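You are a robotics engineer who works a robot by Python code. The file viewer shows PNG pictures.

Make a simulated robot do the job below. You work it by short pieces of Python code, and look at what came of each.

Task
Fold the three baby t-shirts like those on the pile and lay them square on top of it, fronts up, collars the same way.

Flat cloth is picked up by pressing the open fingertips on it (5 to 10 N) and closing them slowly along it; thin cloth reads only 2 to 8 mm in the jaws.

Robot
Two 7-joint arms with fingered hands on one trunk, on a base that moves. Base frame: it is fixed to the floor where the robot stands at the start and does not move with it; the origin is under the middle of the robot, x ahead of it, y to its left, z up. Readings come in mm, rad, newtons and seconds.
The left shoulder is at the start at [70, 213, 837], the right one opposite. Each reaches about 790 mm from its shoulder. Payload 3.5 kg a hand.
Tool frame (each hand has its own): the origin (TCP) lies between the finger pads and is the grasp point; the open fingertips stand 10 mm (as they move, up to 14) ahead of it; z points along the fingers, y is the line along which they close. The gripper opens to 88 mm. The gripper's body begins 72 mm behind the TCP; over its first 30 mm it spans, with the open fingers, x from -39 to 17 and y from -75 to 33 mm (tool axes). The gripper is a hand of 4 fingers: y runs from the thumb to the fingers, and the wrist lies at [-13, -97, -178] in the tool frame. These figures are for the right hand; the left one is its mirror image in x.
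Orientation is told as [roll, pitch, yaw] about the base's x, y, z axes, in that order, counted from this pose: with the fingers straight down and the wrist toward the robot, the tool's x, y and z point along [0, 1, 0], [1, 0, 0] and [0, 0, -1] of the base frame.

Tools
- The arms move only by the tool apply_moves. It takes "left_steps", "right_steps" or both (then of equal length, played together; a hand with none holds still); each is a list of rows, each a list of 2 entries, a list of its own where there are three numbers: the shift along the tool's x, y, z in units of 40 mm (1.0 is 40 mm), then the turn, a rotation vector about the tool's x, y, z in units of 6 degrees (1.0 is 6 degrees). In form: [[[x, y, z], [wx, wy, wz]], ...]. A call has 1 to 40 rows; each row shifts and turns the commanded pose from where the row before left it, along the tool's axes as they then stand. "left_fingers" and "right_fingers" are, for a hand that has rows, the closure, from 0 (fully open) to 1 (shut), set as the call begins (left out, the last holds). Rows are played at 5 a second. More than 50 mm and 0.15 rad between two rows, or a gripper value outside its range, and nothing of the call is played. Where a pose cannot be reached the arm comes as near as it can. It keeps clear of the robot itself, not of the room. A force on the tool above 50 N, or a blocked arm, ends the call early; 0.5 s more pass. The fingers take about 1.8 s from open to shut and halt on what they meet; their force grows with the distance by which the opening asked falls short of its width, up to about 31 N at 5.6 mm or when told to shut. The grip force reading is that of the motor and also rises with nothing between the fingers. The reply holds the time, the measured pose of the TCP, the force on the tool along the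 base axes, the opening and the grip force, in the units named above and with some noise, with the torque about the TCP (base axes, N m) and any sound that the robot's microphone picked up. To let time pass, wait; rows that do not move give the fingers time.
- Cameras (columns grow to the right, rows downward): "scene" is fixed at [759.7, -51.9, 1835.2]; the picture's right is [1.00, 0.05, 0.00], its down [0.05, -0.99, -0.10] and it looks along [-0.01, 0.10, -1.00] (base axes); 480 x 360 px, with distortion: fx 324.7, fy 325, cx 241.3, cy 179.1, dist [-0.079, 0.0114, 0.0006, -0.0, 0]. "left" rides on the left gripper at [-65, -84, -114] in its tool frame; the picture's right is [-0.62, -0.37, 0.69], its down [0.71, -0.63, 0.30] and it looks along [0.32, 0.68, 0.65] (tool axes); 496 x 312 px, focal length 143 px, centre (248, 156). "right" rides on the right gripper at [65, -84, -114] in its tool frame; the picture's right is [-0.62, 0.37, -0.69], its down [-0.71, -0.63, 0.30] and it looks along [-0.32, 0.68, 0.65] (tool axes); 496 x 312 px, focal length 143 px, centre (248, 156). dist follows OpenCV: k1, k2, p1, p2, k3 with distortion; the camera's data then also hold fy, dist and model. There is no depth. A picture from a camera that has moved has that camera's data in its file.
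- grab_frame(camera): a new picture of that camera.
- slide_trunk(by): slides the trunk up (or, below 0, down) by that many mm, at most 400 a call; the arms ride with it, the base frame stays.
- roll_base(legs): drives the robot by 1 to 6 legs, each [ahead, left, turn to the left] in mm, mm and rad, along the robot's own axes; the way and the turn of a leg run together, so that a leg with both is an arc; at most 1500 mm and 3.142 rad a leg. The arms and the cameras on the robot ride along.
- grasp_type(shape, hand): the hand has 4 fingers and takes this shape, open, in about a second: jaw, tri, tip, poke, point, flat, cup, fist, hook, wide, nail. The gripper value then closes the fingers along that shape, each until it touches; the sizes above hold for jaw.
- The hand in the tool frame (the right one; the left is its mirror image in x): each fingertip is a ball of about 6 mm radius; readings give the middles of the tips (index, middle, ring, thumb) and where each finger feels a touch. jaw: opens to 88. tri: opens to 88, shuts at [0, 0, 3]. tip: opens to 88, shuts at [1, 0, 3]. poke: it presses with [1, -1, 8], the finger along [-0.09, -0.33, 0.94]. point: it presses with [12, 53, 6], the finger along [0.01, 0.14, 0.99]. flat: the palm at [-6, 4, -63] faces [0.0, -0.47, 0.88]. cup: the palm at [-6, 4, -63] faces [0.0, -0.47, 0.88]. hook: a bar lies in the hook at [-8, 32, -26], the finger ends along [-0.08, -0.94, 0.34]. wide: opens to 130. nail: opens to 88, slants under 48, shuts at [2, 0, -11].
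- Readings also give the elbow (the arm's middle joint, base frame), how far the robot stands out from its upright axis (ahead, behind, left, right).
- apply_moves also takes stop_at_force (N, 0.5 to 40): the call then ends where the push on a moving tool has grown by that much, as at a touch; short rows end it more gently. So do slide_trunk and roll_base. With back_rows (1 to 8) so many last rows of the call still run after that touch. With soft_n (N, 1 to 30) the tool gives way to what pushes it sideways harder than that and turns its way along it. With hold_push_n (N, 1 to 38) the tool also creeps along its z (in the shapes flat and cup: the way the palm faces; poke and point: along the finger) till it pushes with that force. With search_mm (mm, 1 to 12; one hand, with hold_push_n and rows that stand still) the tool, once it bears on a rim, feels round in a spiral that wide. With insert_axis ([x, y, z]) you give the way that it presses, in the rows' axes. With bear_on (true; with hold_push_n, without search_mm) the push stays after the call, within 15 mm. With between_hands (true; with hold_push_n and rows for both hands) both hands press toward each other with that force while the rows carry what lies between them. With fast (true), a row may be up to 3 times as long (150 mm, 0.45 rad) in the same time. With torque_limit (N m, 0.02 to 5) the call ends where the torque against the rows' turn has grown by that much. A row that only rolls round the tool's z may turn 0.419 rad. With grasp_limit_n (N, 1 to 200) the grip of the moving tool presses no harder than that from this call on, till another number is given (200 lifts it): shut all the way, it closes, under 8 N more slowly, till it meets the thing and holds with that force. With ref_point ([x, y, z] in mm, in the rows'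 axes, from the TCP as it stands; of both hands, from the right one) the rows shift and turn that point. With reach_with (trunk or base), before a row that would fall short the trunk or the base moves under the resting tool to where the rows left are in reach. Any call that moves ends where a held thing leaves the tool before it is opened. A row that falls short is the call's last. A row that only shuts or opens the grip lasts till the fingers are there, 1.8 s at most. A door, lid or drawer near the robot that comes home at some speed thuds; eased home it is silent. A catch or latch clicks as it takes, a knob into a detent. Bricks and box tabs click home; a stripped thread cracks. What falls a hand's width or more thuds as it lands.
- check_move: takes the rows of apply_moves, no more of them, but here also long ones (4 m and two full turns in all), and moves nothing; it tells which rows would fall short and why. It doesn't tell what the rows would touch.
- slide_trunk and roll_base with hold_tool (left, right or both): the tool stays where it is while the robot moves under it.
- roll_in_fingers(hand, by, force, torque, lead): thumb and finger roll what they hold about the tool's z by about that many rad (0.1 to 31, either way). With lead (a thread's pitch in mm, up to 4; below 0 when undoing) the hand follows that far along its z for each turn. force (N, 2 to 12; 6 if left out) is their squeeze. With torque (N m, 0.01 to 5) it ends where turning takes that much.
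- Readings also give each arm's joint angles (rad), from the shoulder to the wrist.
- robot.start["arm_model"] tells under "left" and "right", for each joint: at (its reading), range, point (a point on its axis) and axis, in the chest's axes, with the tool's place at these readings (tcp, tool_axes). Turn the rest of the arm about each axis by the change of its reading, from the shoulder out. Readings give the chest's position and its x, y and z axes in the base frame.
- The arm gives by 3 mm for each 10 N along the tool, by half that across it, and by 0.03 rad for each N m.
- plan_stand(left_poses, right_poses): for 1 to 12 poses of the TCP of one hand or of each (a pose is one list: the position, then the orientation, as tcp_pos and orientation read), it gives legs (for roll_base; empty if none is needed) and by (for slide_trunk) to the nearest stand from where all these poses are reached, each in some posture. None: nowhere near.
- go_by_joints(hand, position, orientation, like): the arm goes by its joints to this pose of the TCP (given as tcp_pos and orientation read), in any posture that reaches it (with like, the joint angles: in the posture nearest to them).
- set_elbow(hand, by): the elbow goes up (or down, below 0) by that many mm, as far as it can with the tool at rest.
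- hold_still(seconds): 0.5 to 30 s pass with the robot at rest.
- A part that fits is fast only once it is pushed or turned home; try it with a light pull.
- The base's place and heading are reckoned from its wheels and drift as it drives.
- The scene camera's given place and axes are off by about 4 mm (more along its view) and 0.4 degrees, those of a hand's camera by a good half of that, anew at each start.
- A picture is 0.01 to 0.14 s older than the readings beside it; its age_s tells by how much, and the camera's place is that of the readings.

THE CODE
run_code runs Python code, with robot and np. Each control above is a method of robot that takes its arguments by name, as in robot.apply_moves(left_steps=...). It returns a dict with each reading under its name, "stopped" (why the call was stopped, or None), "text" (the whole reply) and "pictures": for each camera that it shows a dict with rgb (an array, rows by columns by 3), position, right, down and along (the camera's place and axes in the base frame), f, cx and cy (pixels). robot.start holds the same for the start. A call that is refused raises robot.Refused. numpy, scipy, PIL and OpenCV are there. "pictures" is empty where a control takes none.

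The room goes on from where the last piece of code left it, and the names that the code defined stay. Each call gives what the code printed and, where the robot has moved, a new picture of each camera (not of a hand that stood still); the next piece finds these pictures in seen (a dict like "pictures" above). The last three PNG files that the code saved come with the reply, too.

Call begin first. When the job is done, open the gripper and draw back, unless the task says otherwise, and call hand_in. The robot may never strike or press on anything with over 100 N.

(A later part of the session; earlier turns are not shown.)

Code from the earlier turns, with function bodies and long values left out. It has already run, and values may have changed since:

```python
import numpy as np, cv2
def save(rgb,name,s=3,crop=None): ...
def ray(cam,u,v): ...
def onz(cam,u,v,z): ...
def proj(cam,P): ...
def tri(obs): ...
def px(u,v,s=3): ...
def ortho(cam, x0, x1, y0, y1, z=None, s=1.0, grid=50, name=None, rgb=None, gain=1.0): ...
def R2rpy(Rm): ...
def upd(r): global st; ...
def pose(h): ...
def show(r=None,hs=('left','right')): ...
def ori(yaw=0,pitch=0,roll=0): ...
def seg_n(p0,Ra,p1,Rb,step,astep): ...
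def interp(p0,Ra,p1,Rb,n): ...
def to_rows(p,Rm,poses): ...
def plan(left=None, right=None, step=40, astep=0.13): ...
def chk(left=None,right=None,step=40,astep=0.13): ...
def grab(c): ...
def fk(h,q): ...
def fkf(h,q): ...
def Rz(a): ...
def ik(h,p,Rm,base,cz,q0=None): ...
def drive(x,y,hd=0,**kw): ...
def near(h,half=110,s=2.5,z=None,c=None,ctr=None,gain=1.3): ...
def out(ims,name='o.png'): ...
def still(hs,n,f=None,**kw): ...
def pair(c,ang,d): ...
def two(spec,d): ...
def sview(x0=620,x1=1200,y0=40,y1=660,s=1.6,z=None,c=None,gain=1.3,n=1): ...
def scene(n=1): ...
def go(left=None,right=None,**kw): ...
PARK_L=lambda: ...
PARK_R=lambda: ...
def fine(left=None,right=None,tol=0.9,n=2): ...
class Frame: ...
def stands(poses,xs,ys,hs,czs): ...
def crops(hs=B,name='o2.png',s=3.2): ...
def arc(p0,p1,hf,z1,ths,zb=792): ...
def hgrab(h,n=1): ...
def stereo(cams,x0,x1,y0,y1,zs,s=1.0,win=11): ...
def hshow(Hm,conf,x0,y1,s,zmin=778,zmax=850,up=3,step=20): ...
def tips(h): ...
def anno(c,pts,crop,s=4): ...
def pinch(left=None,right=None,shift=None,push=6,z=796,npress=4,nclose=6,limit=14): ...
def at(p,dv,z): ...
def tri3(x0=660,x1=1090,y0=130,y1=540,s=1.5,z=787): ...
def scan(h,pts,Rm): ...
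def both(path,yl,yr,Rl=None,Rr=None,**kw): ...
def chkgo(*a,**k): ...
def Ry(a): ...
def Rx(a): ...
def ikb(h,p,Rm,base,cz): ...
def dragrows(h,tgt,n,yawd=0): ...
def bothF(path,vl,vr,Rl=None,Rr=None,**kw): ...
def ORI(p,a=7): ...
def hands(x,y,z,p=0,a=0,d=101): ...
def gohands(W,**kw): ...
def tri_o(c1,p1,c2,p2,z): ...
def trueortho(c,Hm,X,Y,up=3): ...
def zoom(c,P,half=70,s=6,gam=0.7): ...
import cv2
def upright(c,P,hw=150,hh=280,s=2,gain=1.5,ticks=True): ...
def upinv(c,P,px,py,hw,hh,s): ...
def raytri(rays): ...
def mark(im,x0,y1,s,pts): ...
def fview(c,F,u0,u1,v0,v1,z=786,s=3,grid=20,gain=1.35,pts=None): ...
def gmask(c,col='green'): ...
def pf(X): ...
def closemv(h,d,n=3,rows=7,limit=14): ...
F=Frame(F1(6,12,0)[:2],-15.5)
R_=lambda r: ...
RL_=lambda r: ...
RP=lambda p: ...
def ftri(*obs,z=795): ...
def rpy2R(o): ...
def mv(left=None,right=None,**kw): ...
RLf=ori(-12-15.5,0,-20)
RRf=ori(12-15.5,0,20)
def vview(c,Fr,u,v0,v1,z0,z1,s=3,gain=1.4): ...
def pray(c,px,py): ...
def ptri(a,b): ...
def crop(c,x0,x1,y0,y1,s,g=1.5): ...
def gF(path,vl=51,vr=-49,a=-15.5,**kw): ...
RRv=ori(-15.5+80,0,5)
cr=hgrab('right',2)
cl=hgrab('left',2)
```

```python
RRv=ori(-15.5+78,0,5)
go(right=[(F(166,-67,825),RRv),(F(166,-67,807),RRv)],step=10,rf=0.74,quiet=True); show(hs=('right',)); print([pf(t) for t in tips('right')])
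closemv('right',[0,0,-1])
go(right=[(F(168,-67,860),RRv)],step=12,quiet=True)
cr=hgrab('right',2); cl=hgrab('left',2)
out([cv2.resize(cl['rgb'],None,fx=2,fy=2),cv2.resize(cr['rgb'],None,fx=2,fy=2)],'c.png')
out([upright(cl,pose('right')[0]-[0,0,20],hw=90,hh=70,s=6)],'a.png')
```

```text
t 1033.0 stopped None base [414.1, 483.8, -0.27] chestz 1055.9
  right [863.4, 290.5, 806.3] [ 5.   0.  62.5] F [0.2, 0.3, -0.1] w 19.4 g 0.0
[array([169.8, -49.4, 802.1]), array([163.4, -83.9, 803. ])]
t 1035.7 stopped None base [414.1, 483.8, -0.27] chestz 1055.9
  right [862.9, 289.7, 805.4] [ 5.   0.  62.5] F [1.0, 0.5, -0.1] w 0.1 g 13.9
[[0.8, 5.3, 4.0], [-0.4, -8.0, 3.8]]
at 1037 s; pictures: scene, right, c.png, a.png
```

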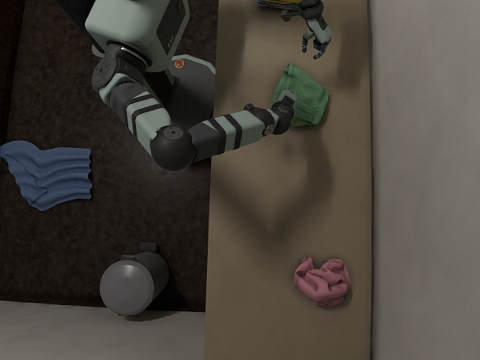

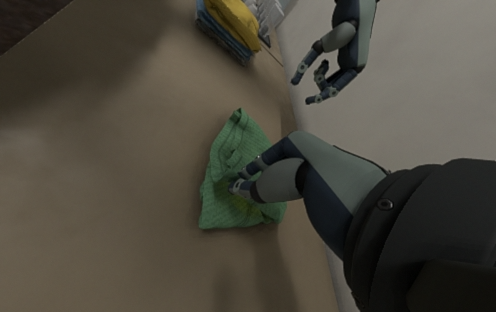

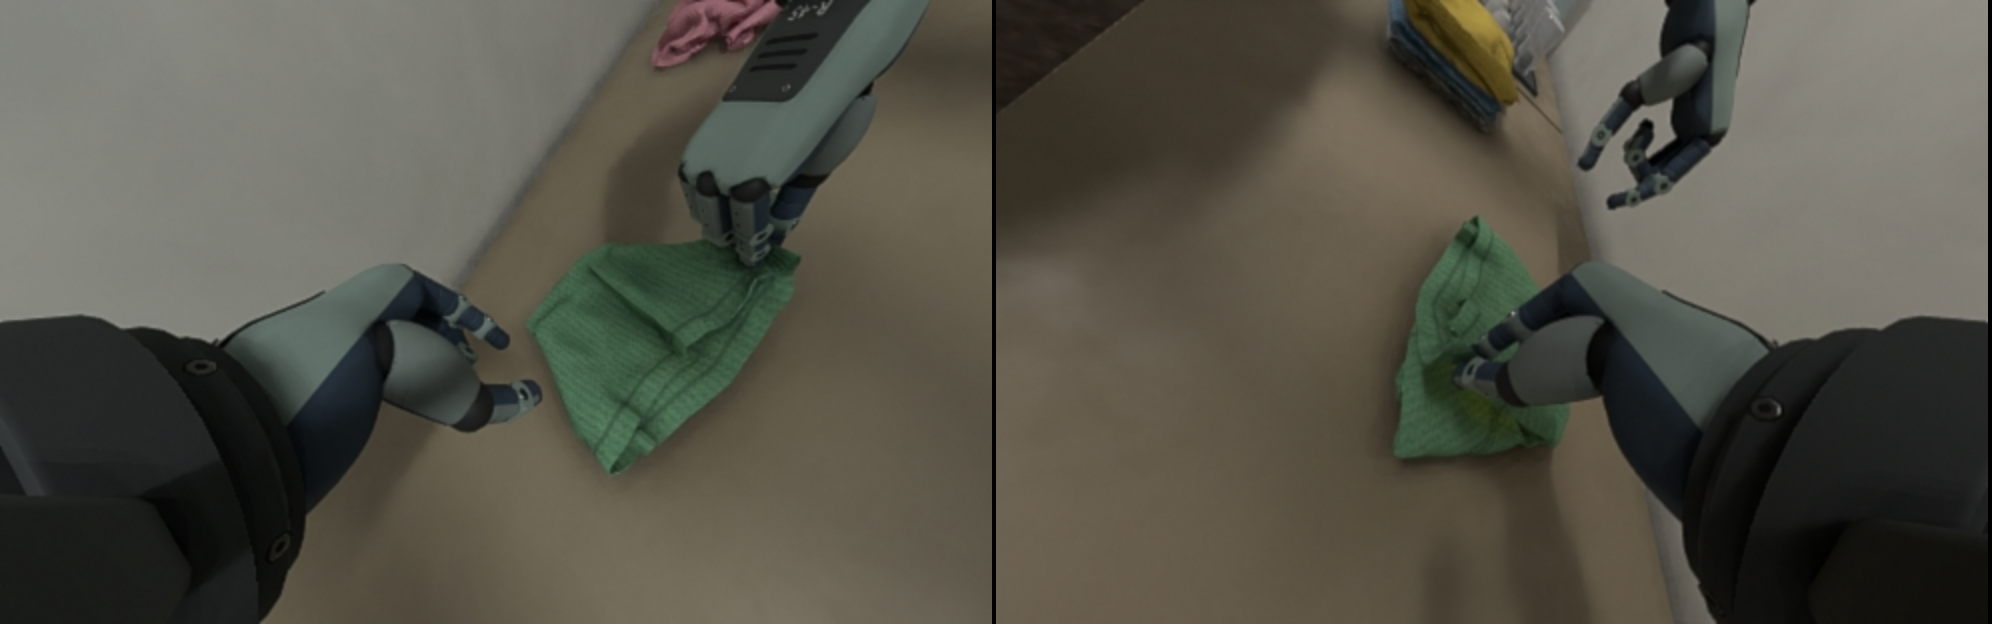

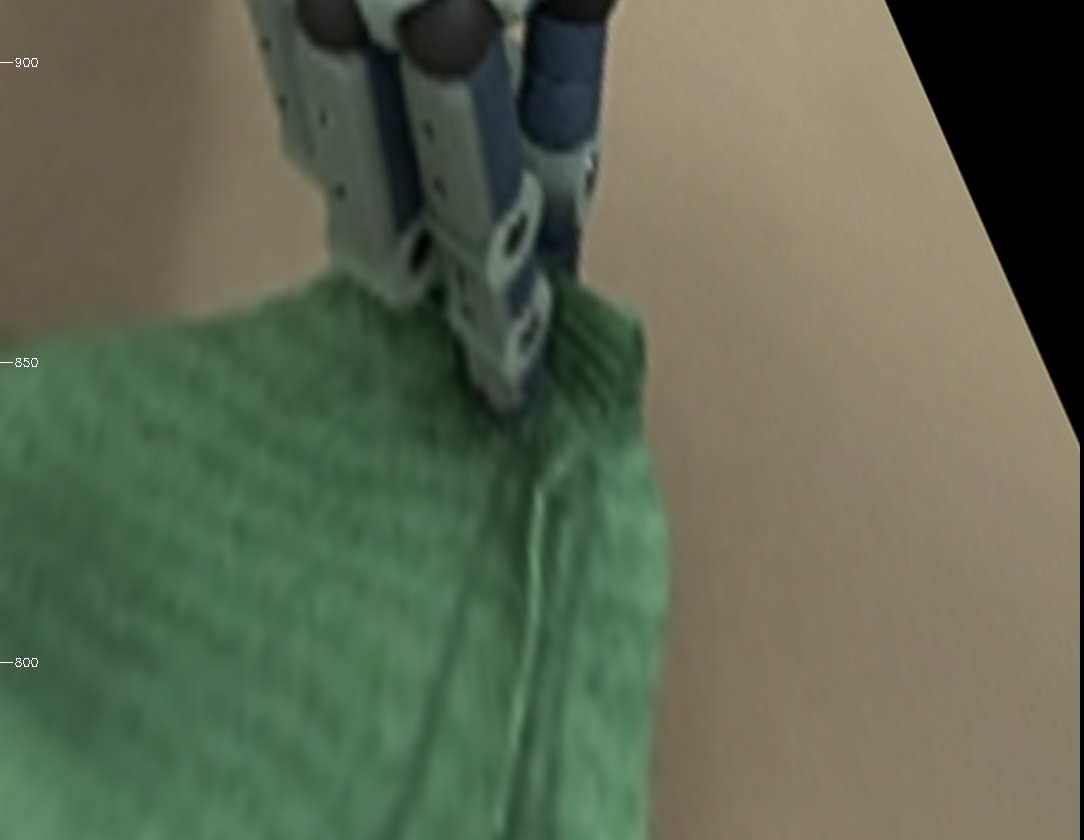

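```python
go(left=[(F(200,170,930),RLf),(F(190,190,980),RLf)],right=[(F(175,-70,930),ori(-15.5+60,0,10)),(F(180,-75,1030),ori(-15.5+20,0,35))],step=20,quiet=True)
upd(robot.slide_trunk(by=200)); show()
drive(330,380,0); show()
cl=hgrab('left',1)
out([cv2.resize(cl['rgb'],None,fx=2,fy=2)],'c.png')
```

```text
t 1045.9 stopped None base [414.1, 483.8, -0.27] chestz 1253.4
  left [954.7, 530.3, 1179.2] [-20.2   0.2 -27.1] F [0.6, 0.3, 0.3] w 26.7 g 0.1
  right [875.9, 278.4, 1229.6] [34.7  0.1  4.4] F [0.0, 0.8, -0.1] w 0.1 g 14.3
base [329.3, 376.4, 0.002] None
t 1048.7 stopped None base [329.3, 376.4, 0.002] chestz 1253.5
  left [835.3, 571.3, 1179.9] [-20.2   0.1 -11.5] F [0.5, 0.5, -0.3] w 26.7 g 0.0
  right [827.4, 305.5, 1230.6] [34.8  0.1 20.1] F [0.6, 0.7, -0.7] w 0.1 g 14.2
at 1049 s; pictures: scene, right, left, c.png
```

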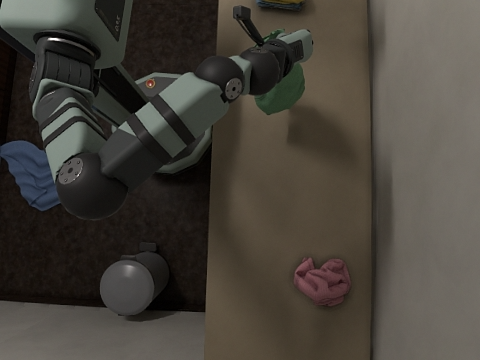

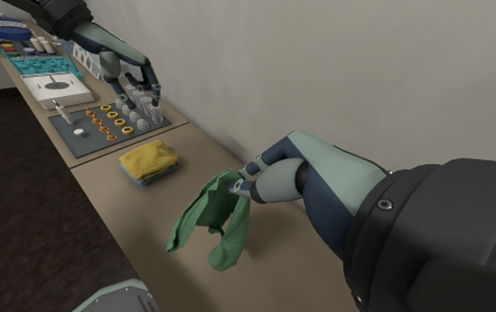

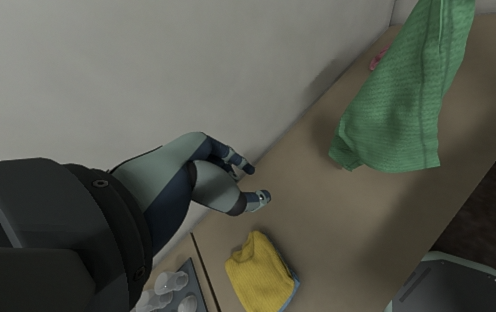

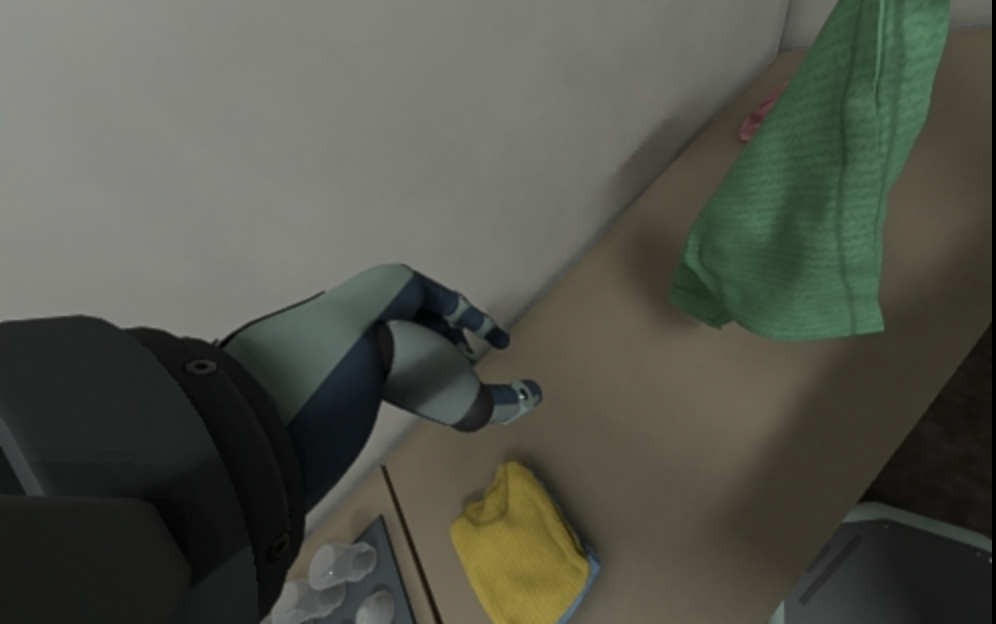

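```python
cr=hgrab('right',2); cl0=hgrab('left',2)
print(raytri([pray(cl0,441,165),pray(cr,168,251)]))
go(left=[(np.array([810,500,1010.]),ori(-40,-10,-40))],step=30,quiet=True); show()
cl=hgrab('left',2)
Pq=np.array([810,320,1020.])
out([upright(cl0,Pq,hw=150,hh=230,s=2),upright(cl,Pq,hw=150,hh=230,s=2),crop(cr,150,270,160,280,6)],'a.png')
```

```text
(array([ 738.1,  355.8, 1026.4]), [0.2, 0.2])
t 1053.8 stopped None base [329.3, 376.4, 0.002] chestz 1252.4
  left [811.3, 498.8, 1009.8] [-39.9  -9.7 -40. ] F [0.0, -1.2, 0.4] w 26.7 g 0.0
  right [827.4, 305.4, 1230.4] [34.8  0.1 20.1] F [-0.1, 0.4, 0.1] w 0.1 g 13.6
at 1054 s; pictures: scene, left, a.png
```

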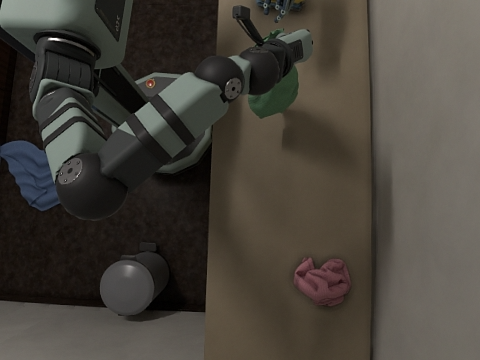

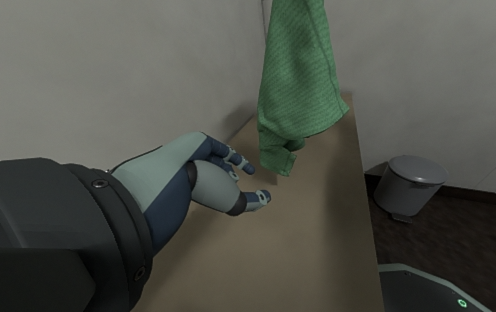

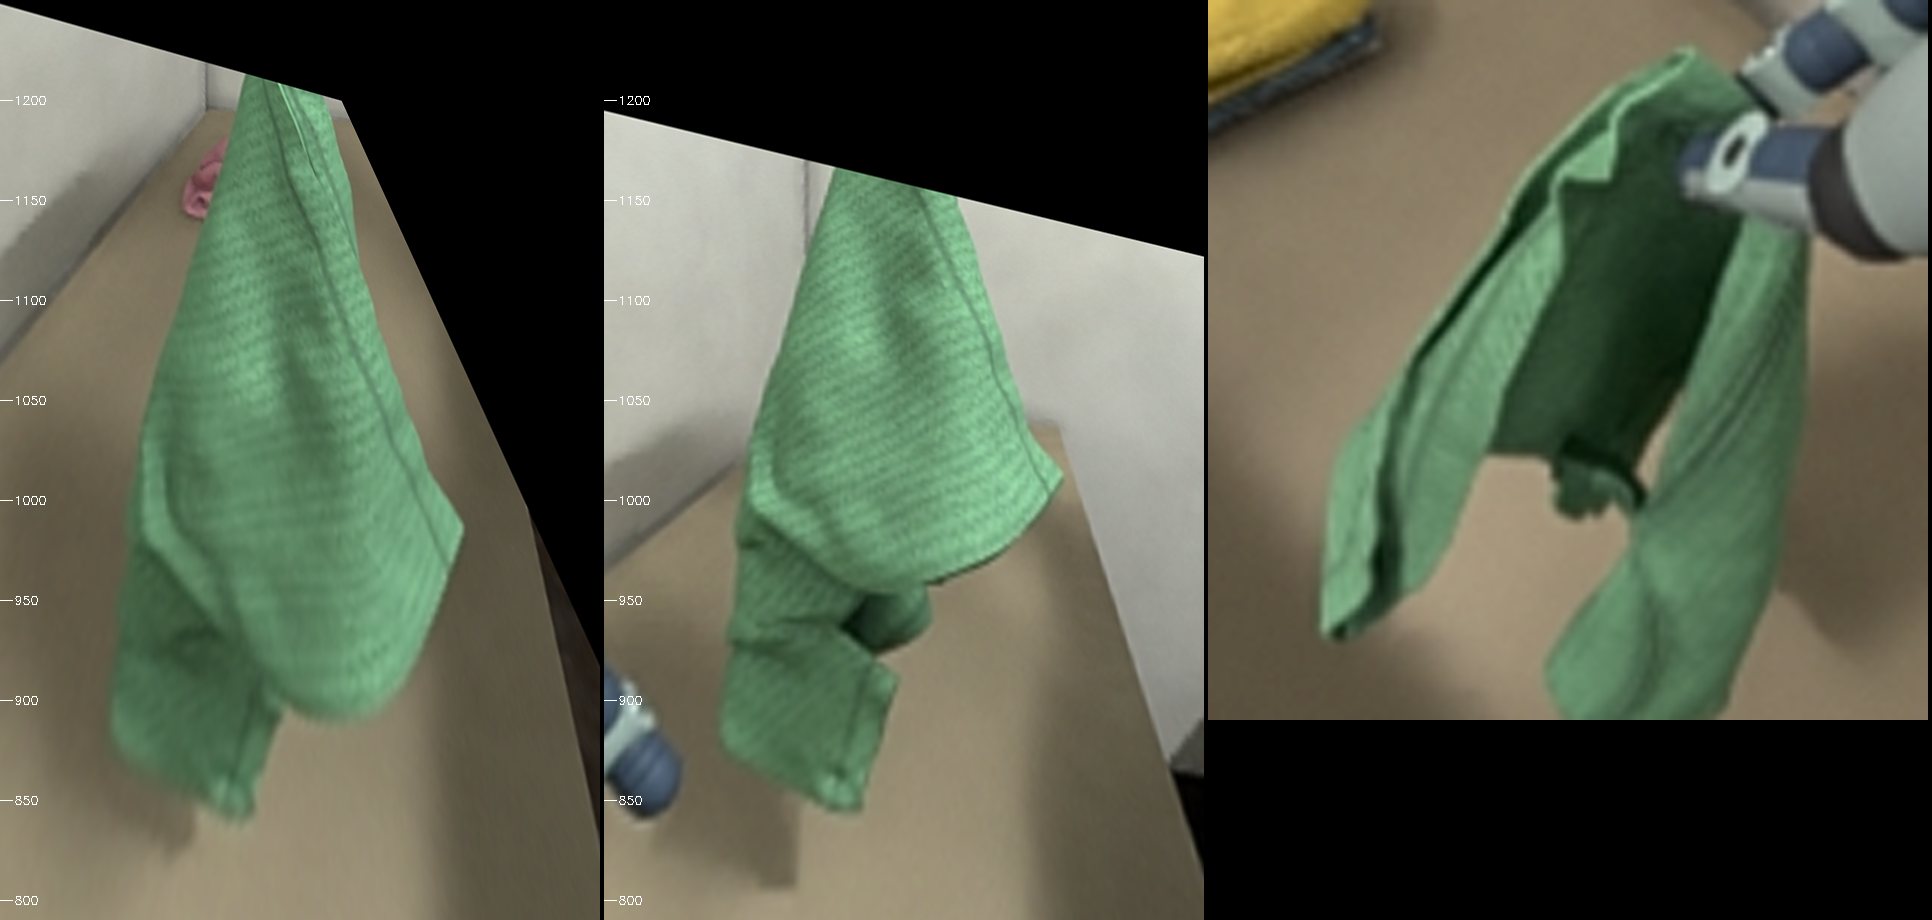

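```python
Rr_=ori(-40,0,30); Pr_=np.array([830,270,1232.])
print(chk(right=[(Pr_,Rr_)])['text'][:150])
go(left=[(np.array([790,520,1030.]),ori(0,0,-50))],right=[(Pr_,Rr_)],step=15,astep=0.08,quiet=True); upd(robot.hold_still(seconds=2)); show()
cl=hgrab('left',2); cr=hgrab('right',2)
Pq=np.array([820,330,1020.])
out([upright(cl,Pq,hw=150,hh=200,s=2.2),crop(cr,120,300,130,290,5.5)],'a.png')
out([cv2.resize(cl['rgb'],None,fx=2,fy=2),cv2.resize(cr['rgb'],None,fx=2,fy=2)],'c.png')
```

```text
every row is in reach
right fingertips at the last pose, as now bent (base frame): [[835.0, 269.0, 1229.0], [808.0, 248.0, 1271.0], [798.0, 238.0, 126
t 1060.5 stopped None base [329.3, 376.4, 0.002] chestz 1253.1
  left [789.3, 521.2, 1028.6] [-50.1  -0.2  -0.1] F [-0.4, -0.1, 0.3] w 26.7 g 0.1
  right [829.1, 270.3, 1232.6] [ 30.1  -0.2 -40.1] F [-0.3, -0.7, 0.5] w 0.1 g 13.6
at 1060 s; pictures: scene, right, left, a.png, c.png
```

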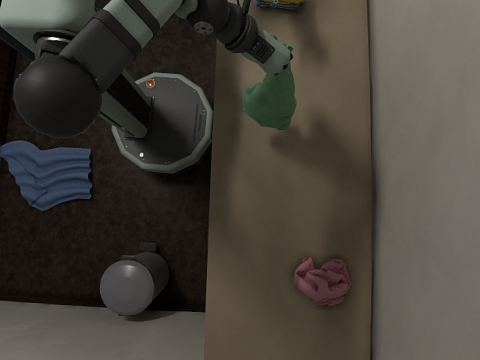

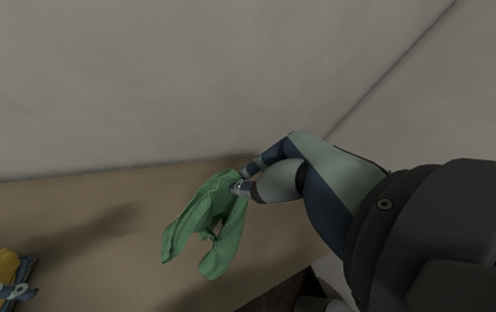

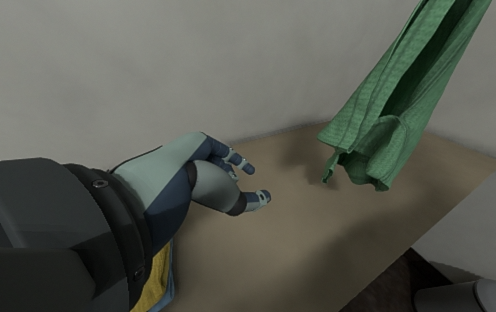

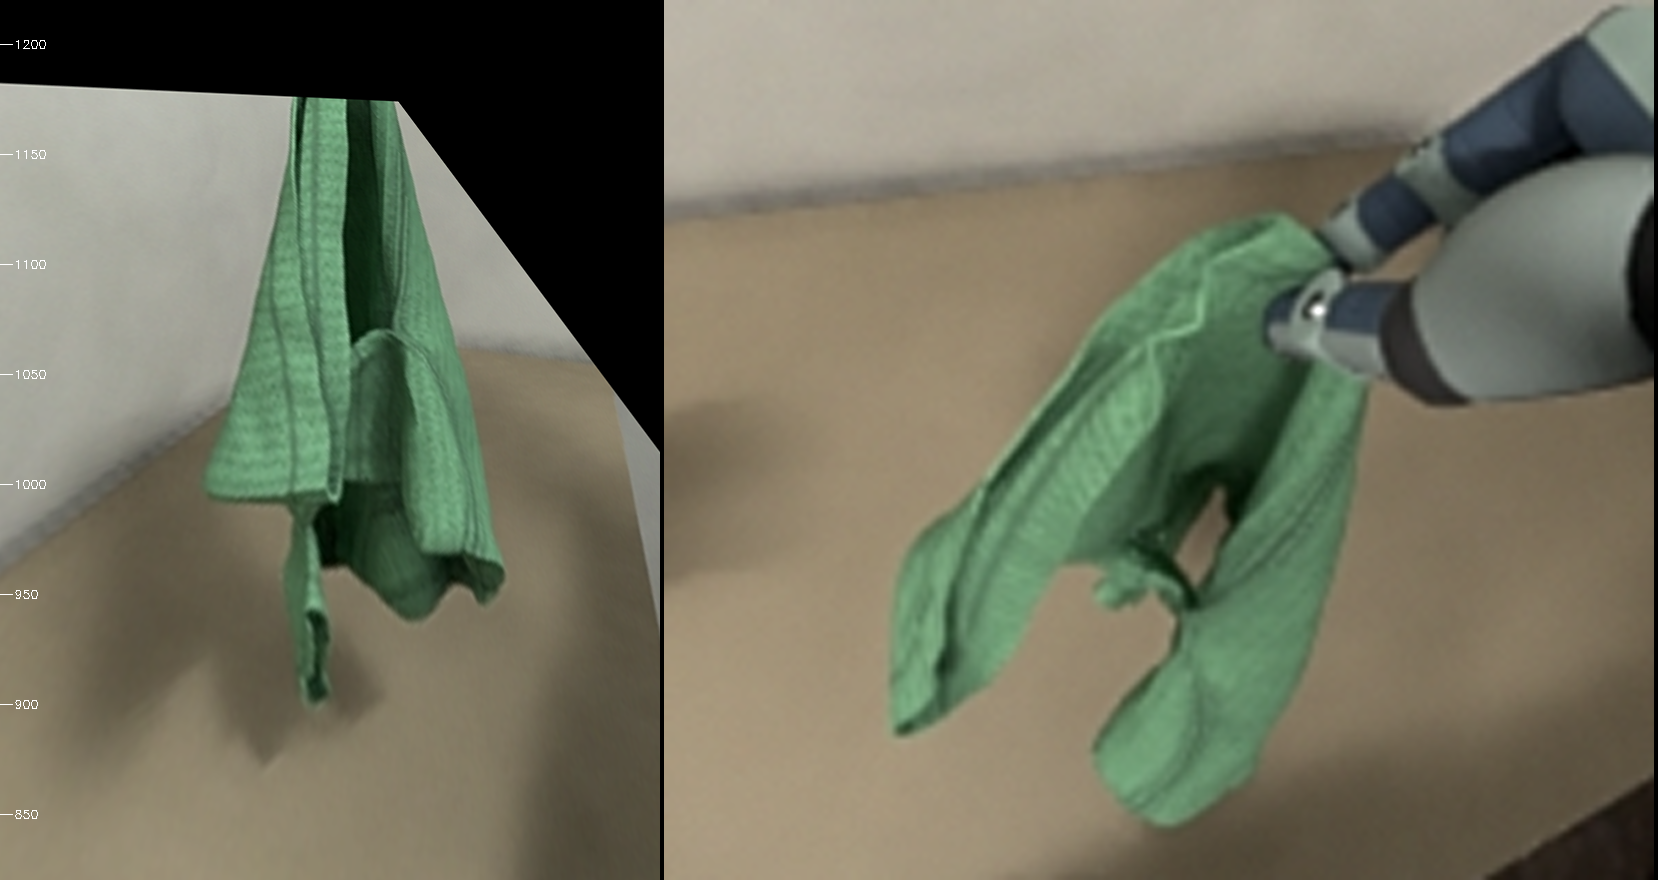

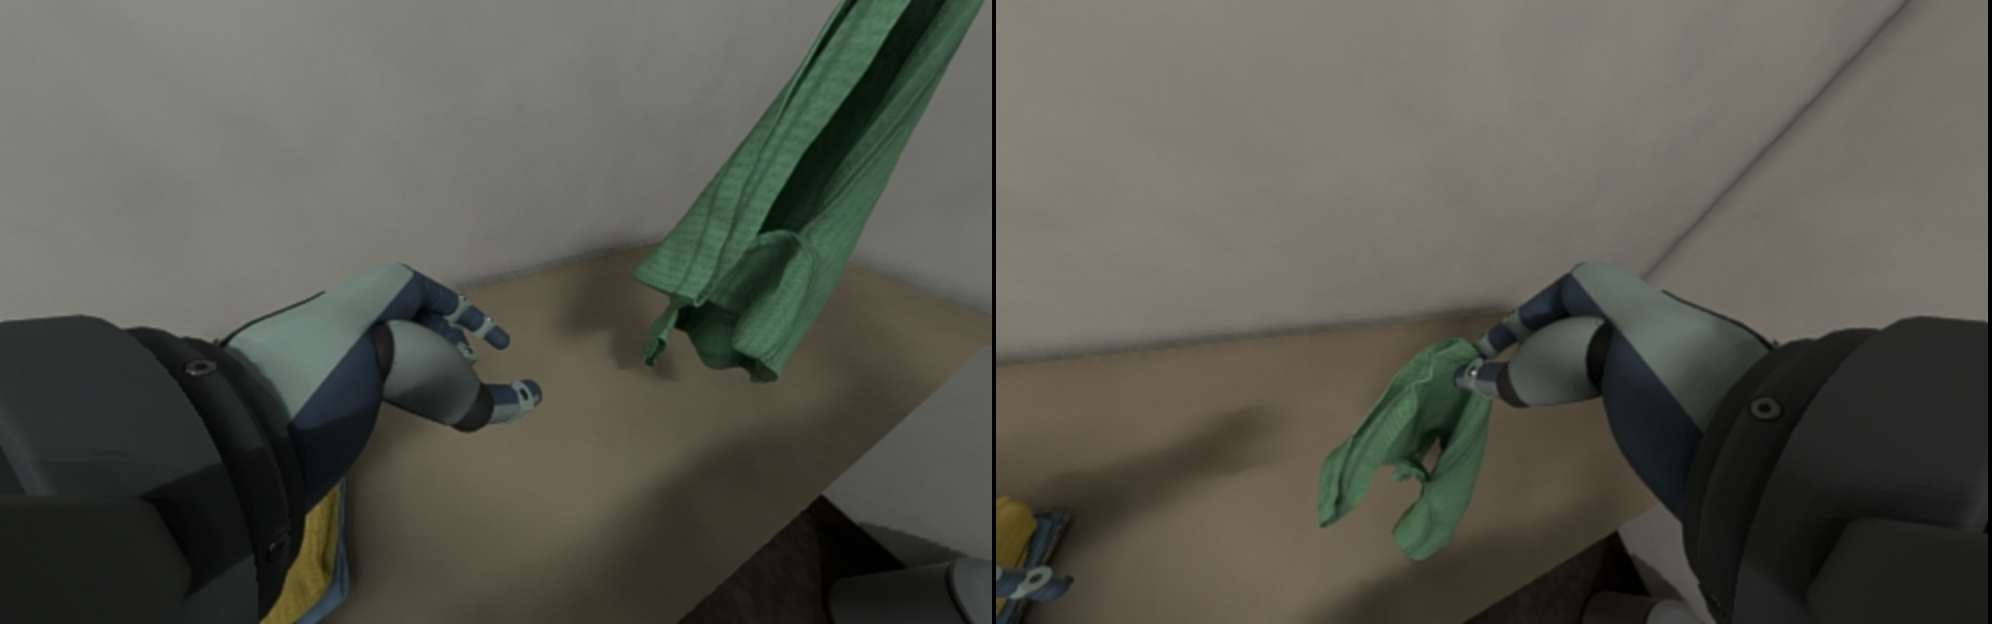

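```python
print(raytri([pray(cl,349,152),pray(cr,164,263)]))
print(raytri([pray(cl,318,137),pray(cr,163,234)]))
print(raytri([upinv(cl,Pq,330,400,150,200,2.2),pray(cr,120+(945-664)/5.5,130+660/5.5)]))
ims=[]
for i in range(4):
    upd(robot.hold_still(seconds=0.7)); c_=hgrab('left',1); ims.append(upright(c_,Pq,hw=80,hh=70,s=3))
out(ims,'a.png')
```

```text
(array([ 800.9,  365. , 1018.2]), [0.6, 0.6])
(array([ 853.2,  370.4, 1010.7]), [1.9, 1.9])
(array([ 812.1,  350.9, 1048.1]), [1.9, 1.9])
at 1064 s; pictures: scene, a.png
```

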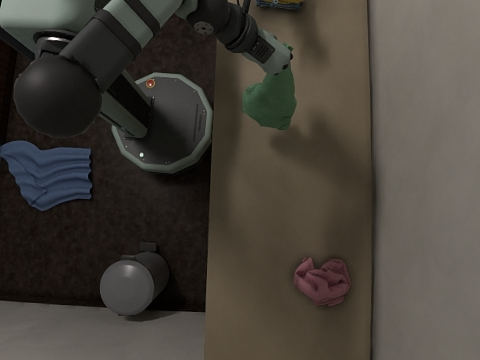

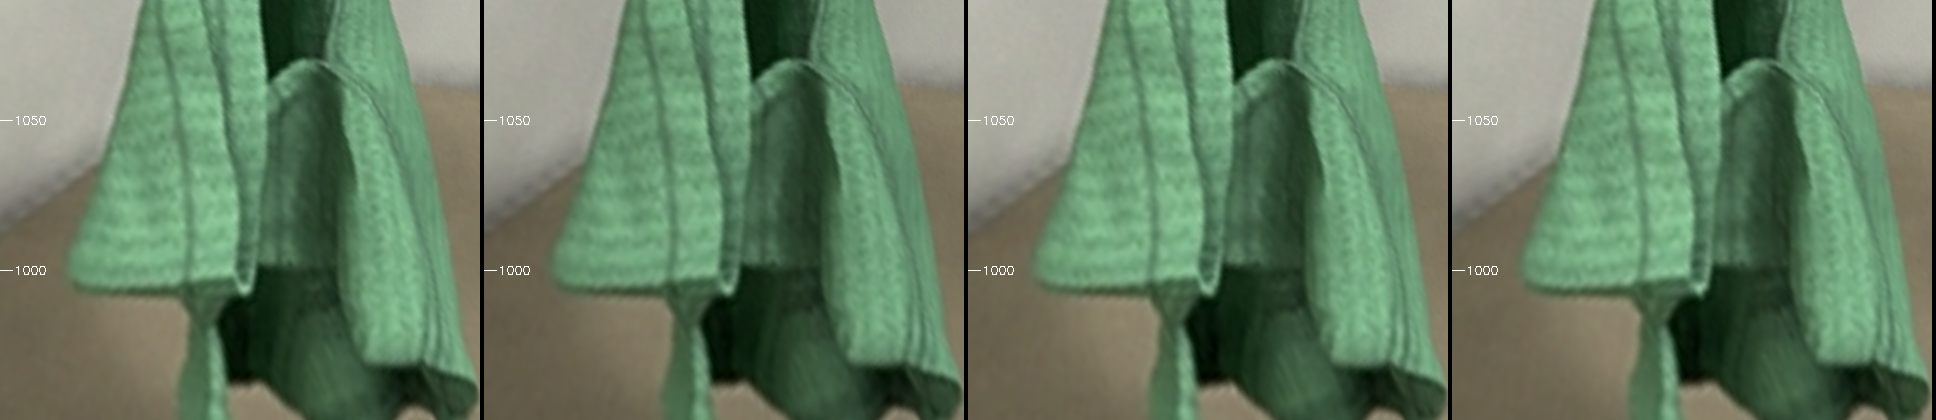

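```python
for yw in (-75,-70,-65):
    Rr_=ori(yw,-5,20); Pr_=np.array([850,300,1232.])
    t=chk(right=[(Pr_,Rr_)])['text']; print(yw,t[:120])
    if t.startswith('every'): break
for yl in (60,50,40):
    Rl_=ori(yl,0,-60); t=chk(left=[(np.array([800,480,1040.]),Rl_),(np.array([870,400,1030.]),Rl_)])['text']; print(yl,t[:160])
```

```text
-75 every row is in reach
right fingertips at the last pose, as now bent (base frame): [[854.0, 296.0, 1229.0], [827.0, 300.
60 every row is in reach
left fingertips at the last pose, as now bent (base frame): [[882.0, 414.0, 1030.0], [836.0, 416.0, 1045.0], [823.0, 420.0, 1036.0], [862.
50 every row is in reach
left fingertips at the last pose, as now bent (base frame): [[884.0, 411.0, 1029.0], [839.0, 421.0, 1045.0], [827.0, 428.0, 1036.0], [859.
40 every row is in reach
left fingertips at the last pose, as now bent (base frame): [[886.0, 409.0, 1029.0], [843.0, 427.0, 1045.0], [833.0, 435.0, 1036.0], [856.
at 1064 s; pictures: scene
```

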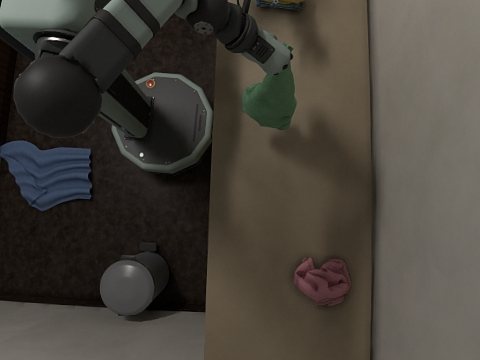

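```python
Rl_=ori(45,0,-60)
go(left=[(np.array([790,490,1045.]),Rl_)],right=[(Pr_,Rr_)],step=15,astep=0.08,lf=0.62,quiet=True); upd(robot.hold_still(seconds=3)); show()
cl=hgrab('left',2); cr=hgrab('right',2)
Pq=np.array([870,390,1020.])
out([upright(cl,Pq,hw=110,hh=110,s=4),crop(cr,120,300,130,290,5.5)],'a.png')
out([cv2.resize(cl['rgb'],None,fx=2,fy=2),cv2.resize(cr['rgb'],None,fx=2,fy=2)],'c.png')
```

```text
NOT MOVED: left hand would fall short: row 7 (row 7: joint 5 at its end (1 is at the shoulder); short by 5.0 mm and 0.105 rad; another posture of the arm reaches the last pose; with reach_with the robot looks for a place from which the rows are in reach)
left fingertips at the last pose, as now bent (base frame): [[805.0, 500.0, 1044.0], [761.0, 514.0, 1060.0], [750.0, 521.0, 1051.0], [777.0, 474.0, 1045.0]]
right fingertips at the last pose, as now bent (base frame): [[854.0, 296.0, 1229.0], [827.0, 300.0, 1275.0], [812.0, 297.0, 1276.0], [848.0, 306.0, 1228.0]]
Traceback (most recent call last):
  File "code227", line 2, in <module>
    go(left=[(np.array([790,490,1045.]),Rl_)],right=[(Pr_,Rr_)],step=15,astep=0.08,lf=0.62,quiet=True); upd(robot.hold_still(seconds=3)); show()
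    ~~^^^^^^^^^^^^^^^^^^^^^^^^^^^^^^^^^^^^^^^^^^^^^^^^^^^^^^^^^^^^^^^^^^^^^^^^^^^^^^^^^^^^^^^^^^^^^^^^
  File "code23", line 3, in go
    def go(left=None,right=None,**kw): return _go(left,right,**kw)
                                              ~~~^^^^^^^^^^^^^^^^^
  File "code18", line 12, in go
    if not c.startswith('every'): print('NOT MOVED:',c); raise RuntimeError('unreachable')
                                                         ^^^^^^^^^^^^^^^^^^^^^^^^^^^^^^^^^
RuntimeError: unreachable
at 1064 s; pictures: scene
```

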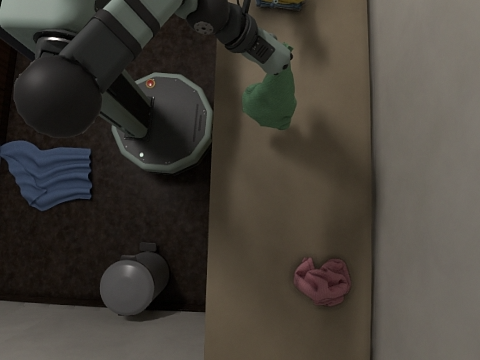

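```python
for yl,rl in ((40,-60),(35,-62),(30,-62)):
    Rl_=ori(yl,0,rl); t=chk(left=[(np.array([810,485,1040.]),Rl_)])['text']; print(yl,t[:100])
    if t.startswith('every'): break
go(left=[(np.array([810,485,1040.]),Rl_)],right=[(Pr_,Rr_)],step=15,astep=0.08,lf=0.62,quiet=True); upd(robot.hold_still(seconds=3)); show()
cl=hgrab('left',2); cr=hgrab('right',2)
Pq=np.array([870,390,1020.])
out([upright(cl,Pq,hw=110,hh=110,s=4),crop(cr,120,300,130,290,5.5)],'a.png')
out([cv2.resize(cl['rgb'],None,fx=2,fy=2),cv2.resize(cr['rgb'],None,fx=2,fy=2)],'c.png')
```

```text
40 every row is in reach
left fingertips at the last pose, as now bent (base frame): [[826.0, 494.0, 10
t 1069.9 stopped None base [329.3, 376.4, 0.002] chestz 1253.5
  left [811.6, 484.1, 1041.8] [-60.    0.2  40.2] F [-0.4, -1.0, -1.0] w 33.1 g 0.1
  right [850.3, 300.0, 1231.3] [ 19.9  -5.2 -74.8] F [0.4, 0.2, -0.2] w 0.1 g 14.2
at 1070 s; pictures: scene, right, left, a.png, c.png
```

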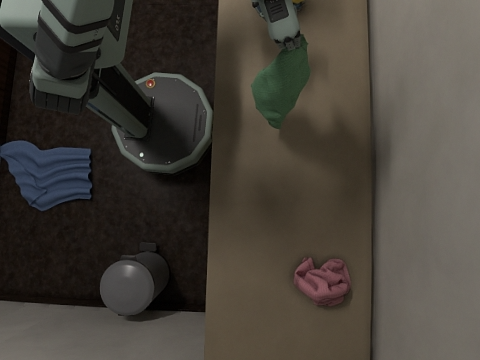

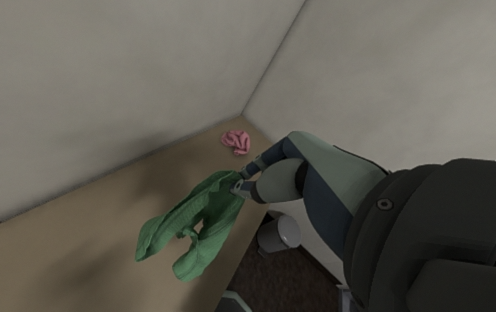

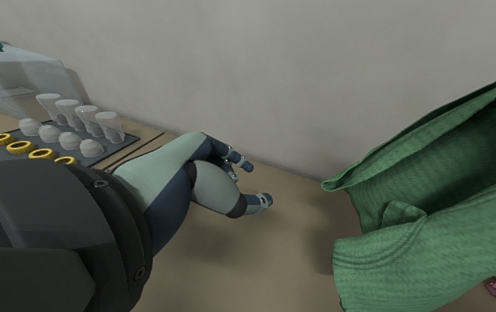

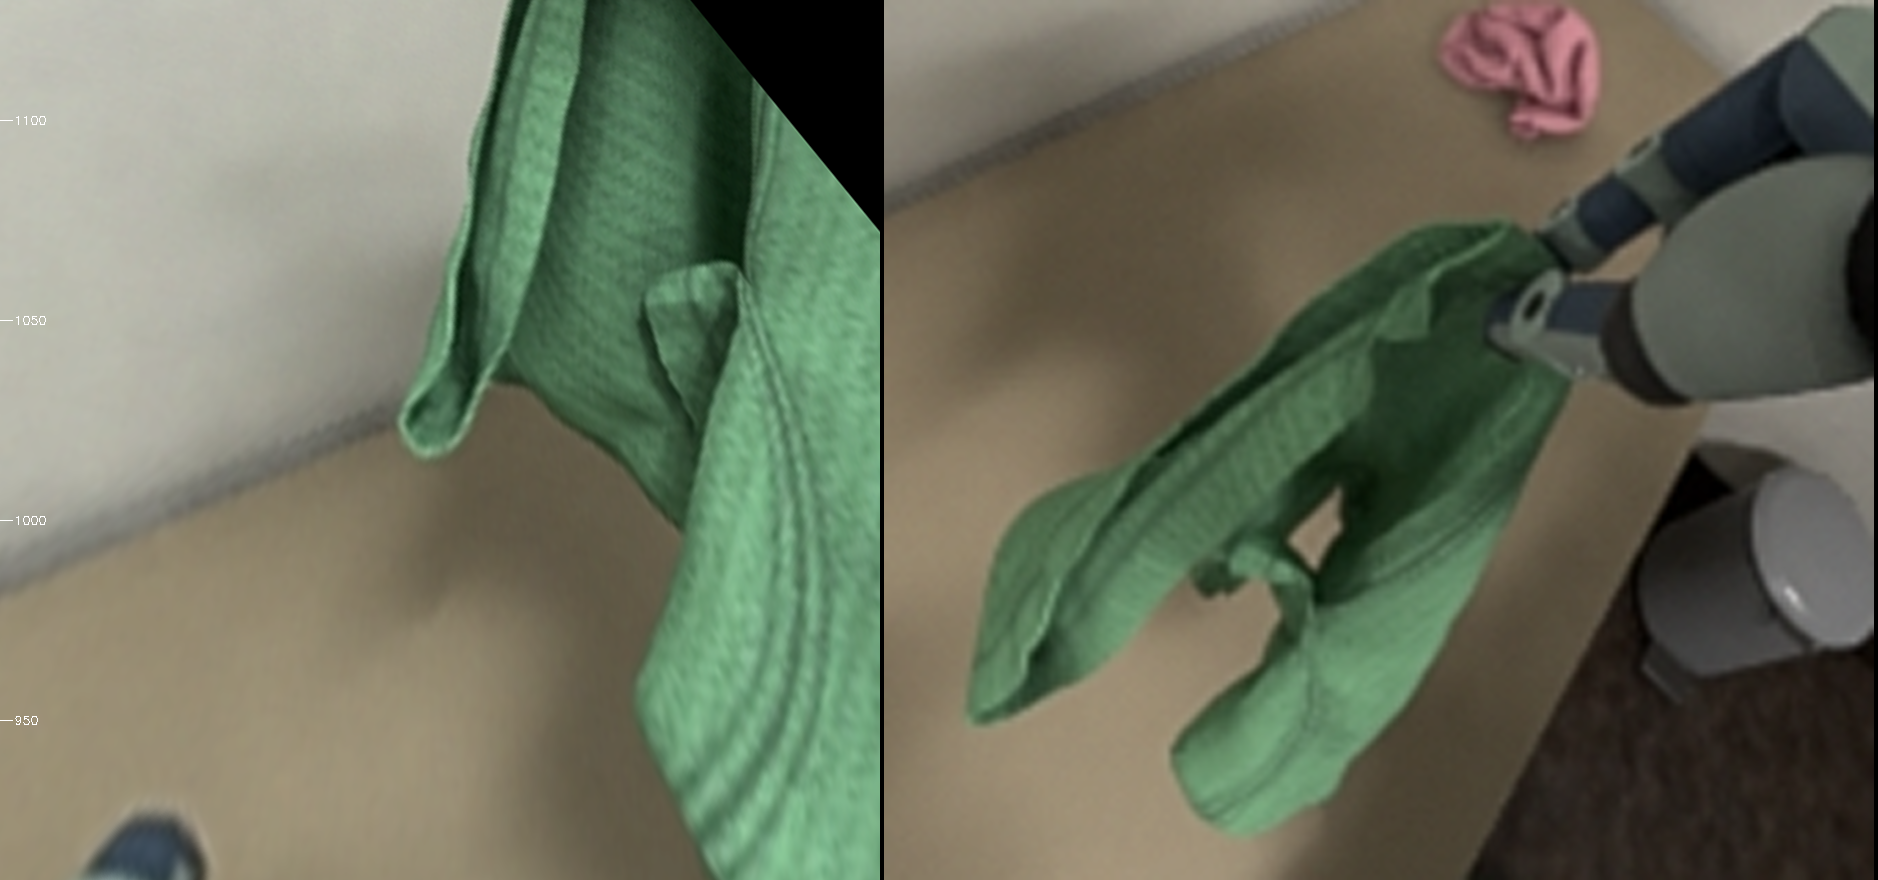

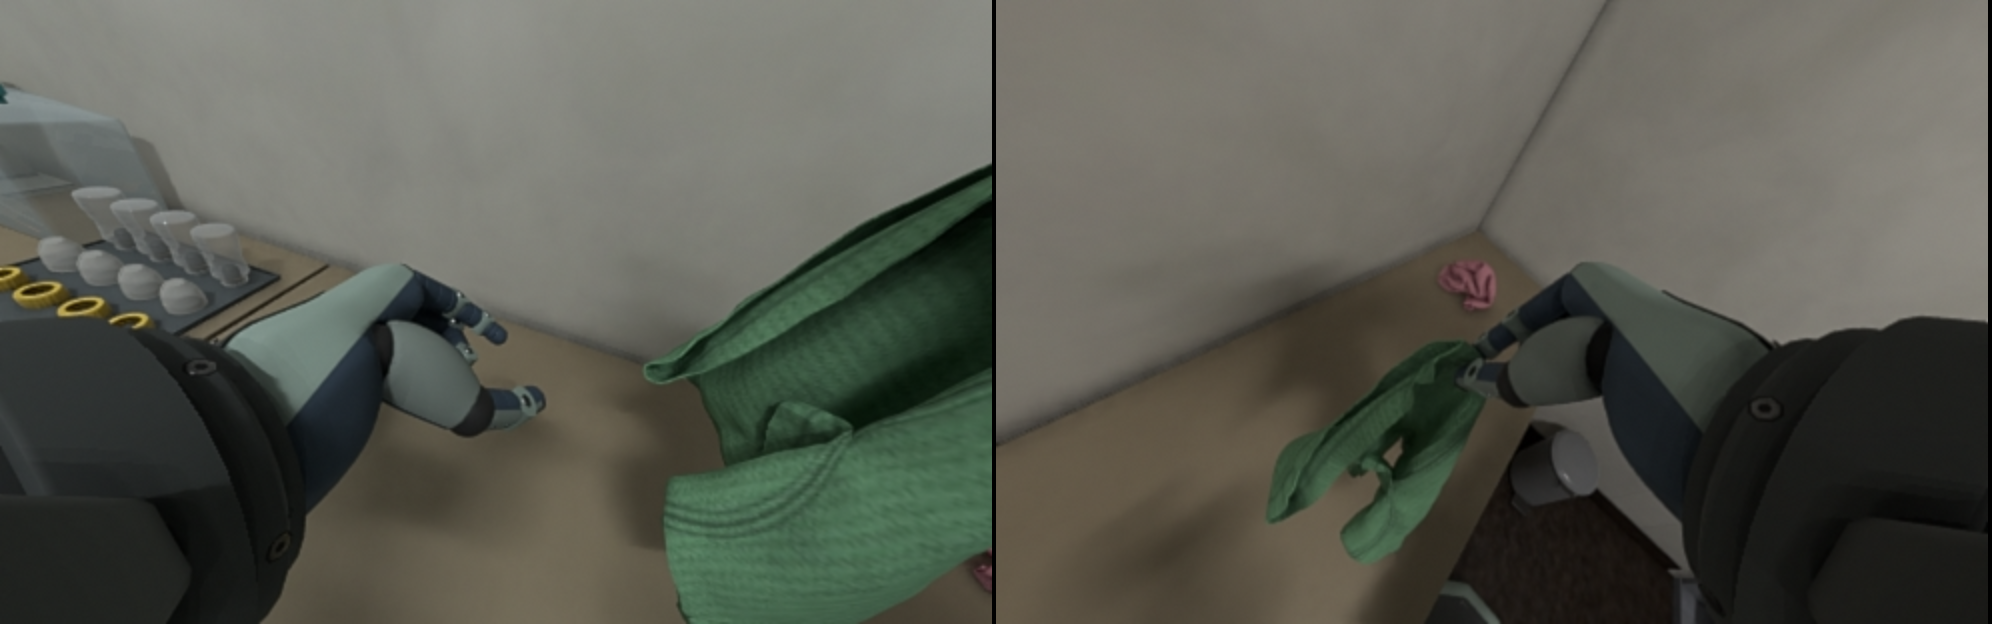

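```python
X_,e=raytri([upinv(cl,Pq,430,452,110,110,4),pray(cr,137.5,261)]); print(X_,e)
X2,e=raytri([upinv(cl,Pq,480,300,110,110,4),pray(cr,120+(1055-884)/5.5,130+600/5.5)]); print(X2,e)
d_=X_-np.array(cl['position']); d_[2]=0; d_/=np.linalg.norm(d_); print(d_, pose('left')[1][:,2])
```

```text
[ 881.3  388.9 1009.4] [1.9, 1.9]
[ 892.4  363.7 1037.7] [0.3, 0.3]
[ 0.88309602 -0.46919231  0.        ] [ 0.558023   -0.66214914 -0.50016882]
at 1070 s; pictures: none, as the robot has not moved
```

```python
G=np.array([896,375.5,1020.])
go(left=[(G-[48,-36,-8],Rl_),(G,Rl_)],step=12,lf=0.6,quiet=True); fine(left=(G,Rl_))
cl=hgrab('left',2); cr=hgrab('right',2)
out([crop(cl,200,340,120,250,6.5),crop(cr,100,220,190,300,8)],'a.png'); print(tips('left'))
```

```text
[[ 915.22522549  389.23955116 1019.16732427]
 [ 879.08649716  358.72471432 1019.70309153]]
at 1073 s; pictures: scene, left, a.png
```

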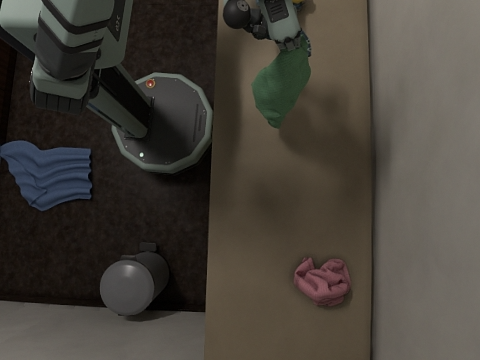

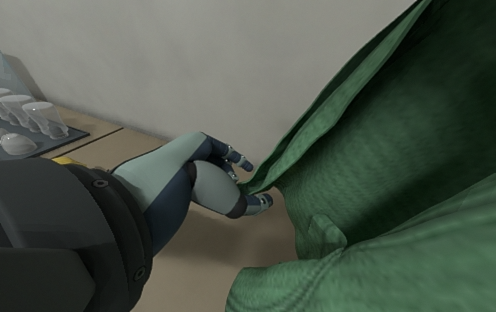

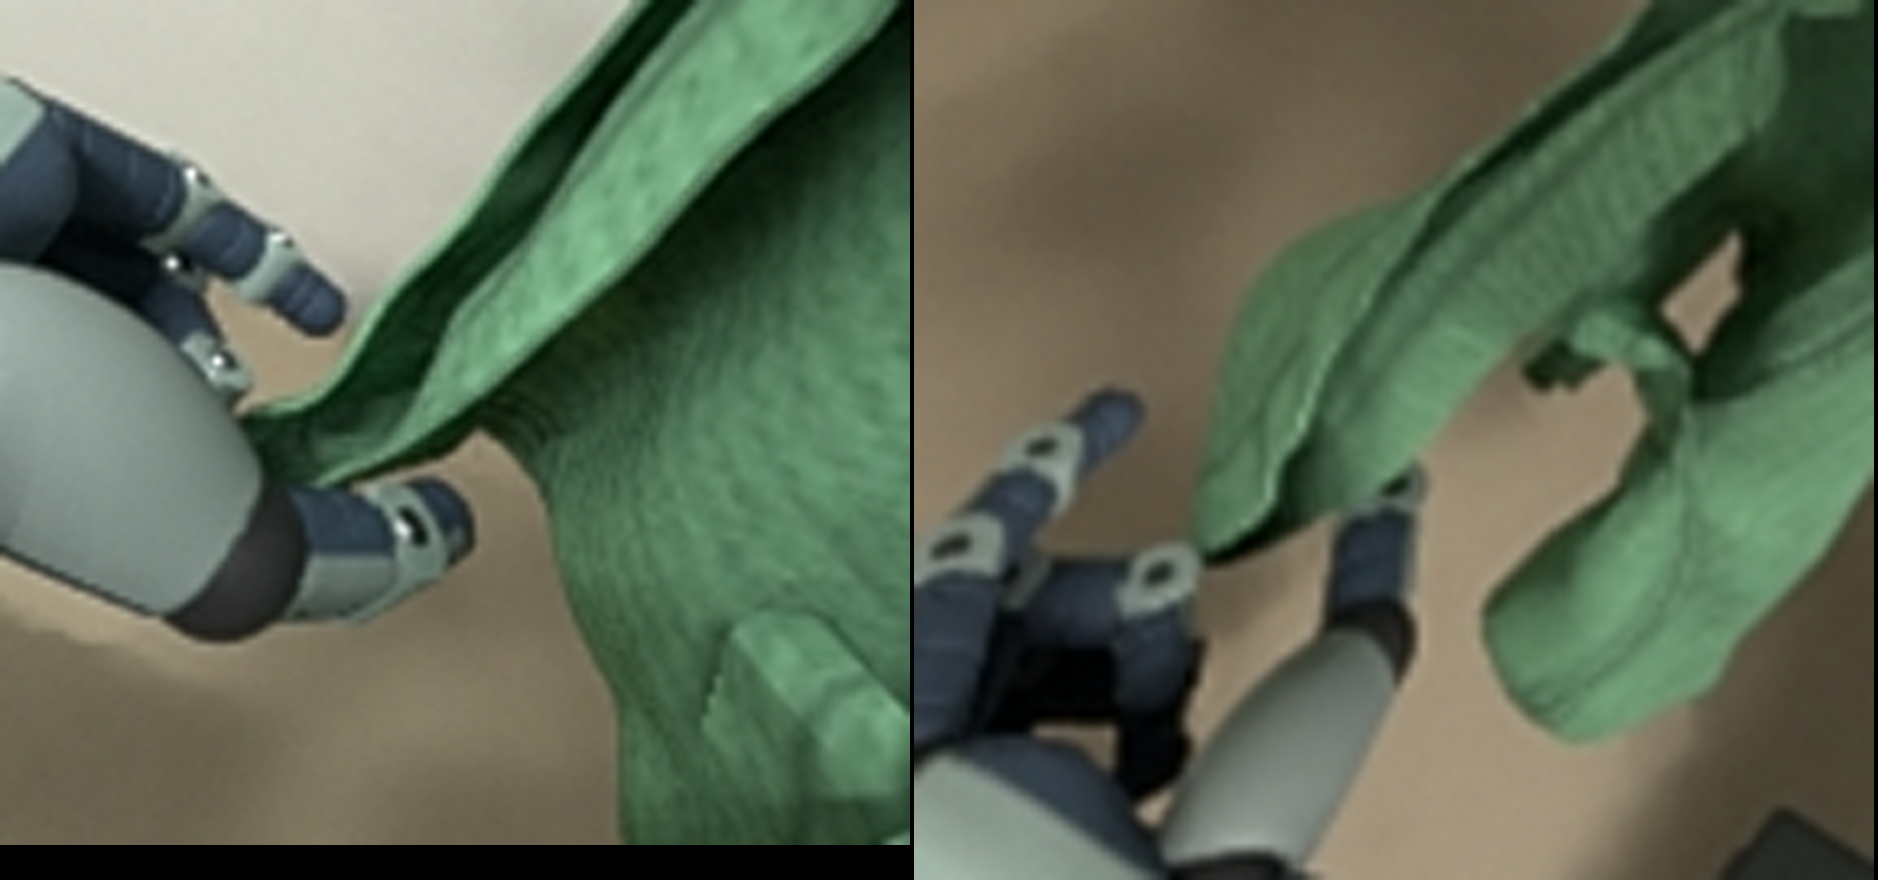

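```python
closemv('left',[0,0,3])
pl=pose('left')[0]
go(left=[(pl+[-15,35,40],ori(30,0,-58))],right=[(np.array([850,290,1222.]),ori(-55,-3,25))],step=15,astep=0.1,quiet=True)
cl=hgrab('left',1); cr=hgrab('right',1)
out([cv2.resize(cl['rgb'],None,fx=2,fy=2),cv2.resize(cr['rgb'],None,fx=2,fy=2)],'c.png')
```

```text
t 1075.1 stopped None base [329.3, 376.4, 0.002] chestz 1253.2
  left [895.7, 375.6, 1023.2] [-60.    0.2  39.9] F [-0.6, 0.3, 0.3] w 0.0 g 0.0
[[-1.5, 3.3, 3.8], [0.4, -9.0, 2.9]]
at 1077 s; pictures: scene, right, left, c.png
```

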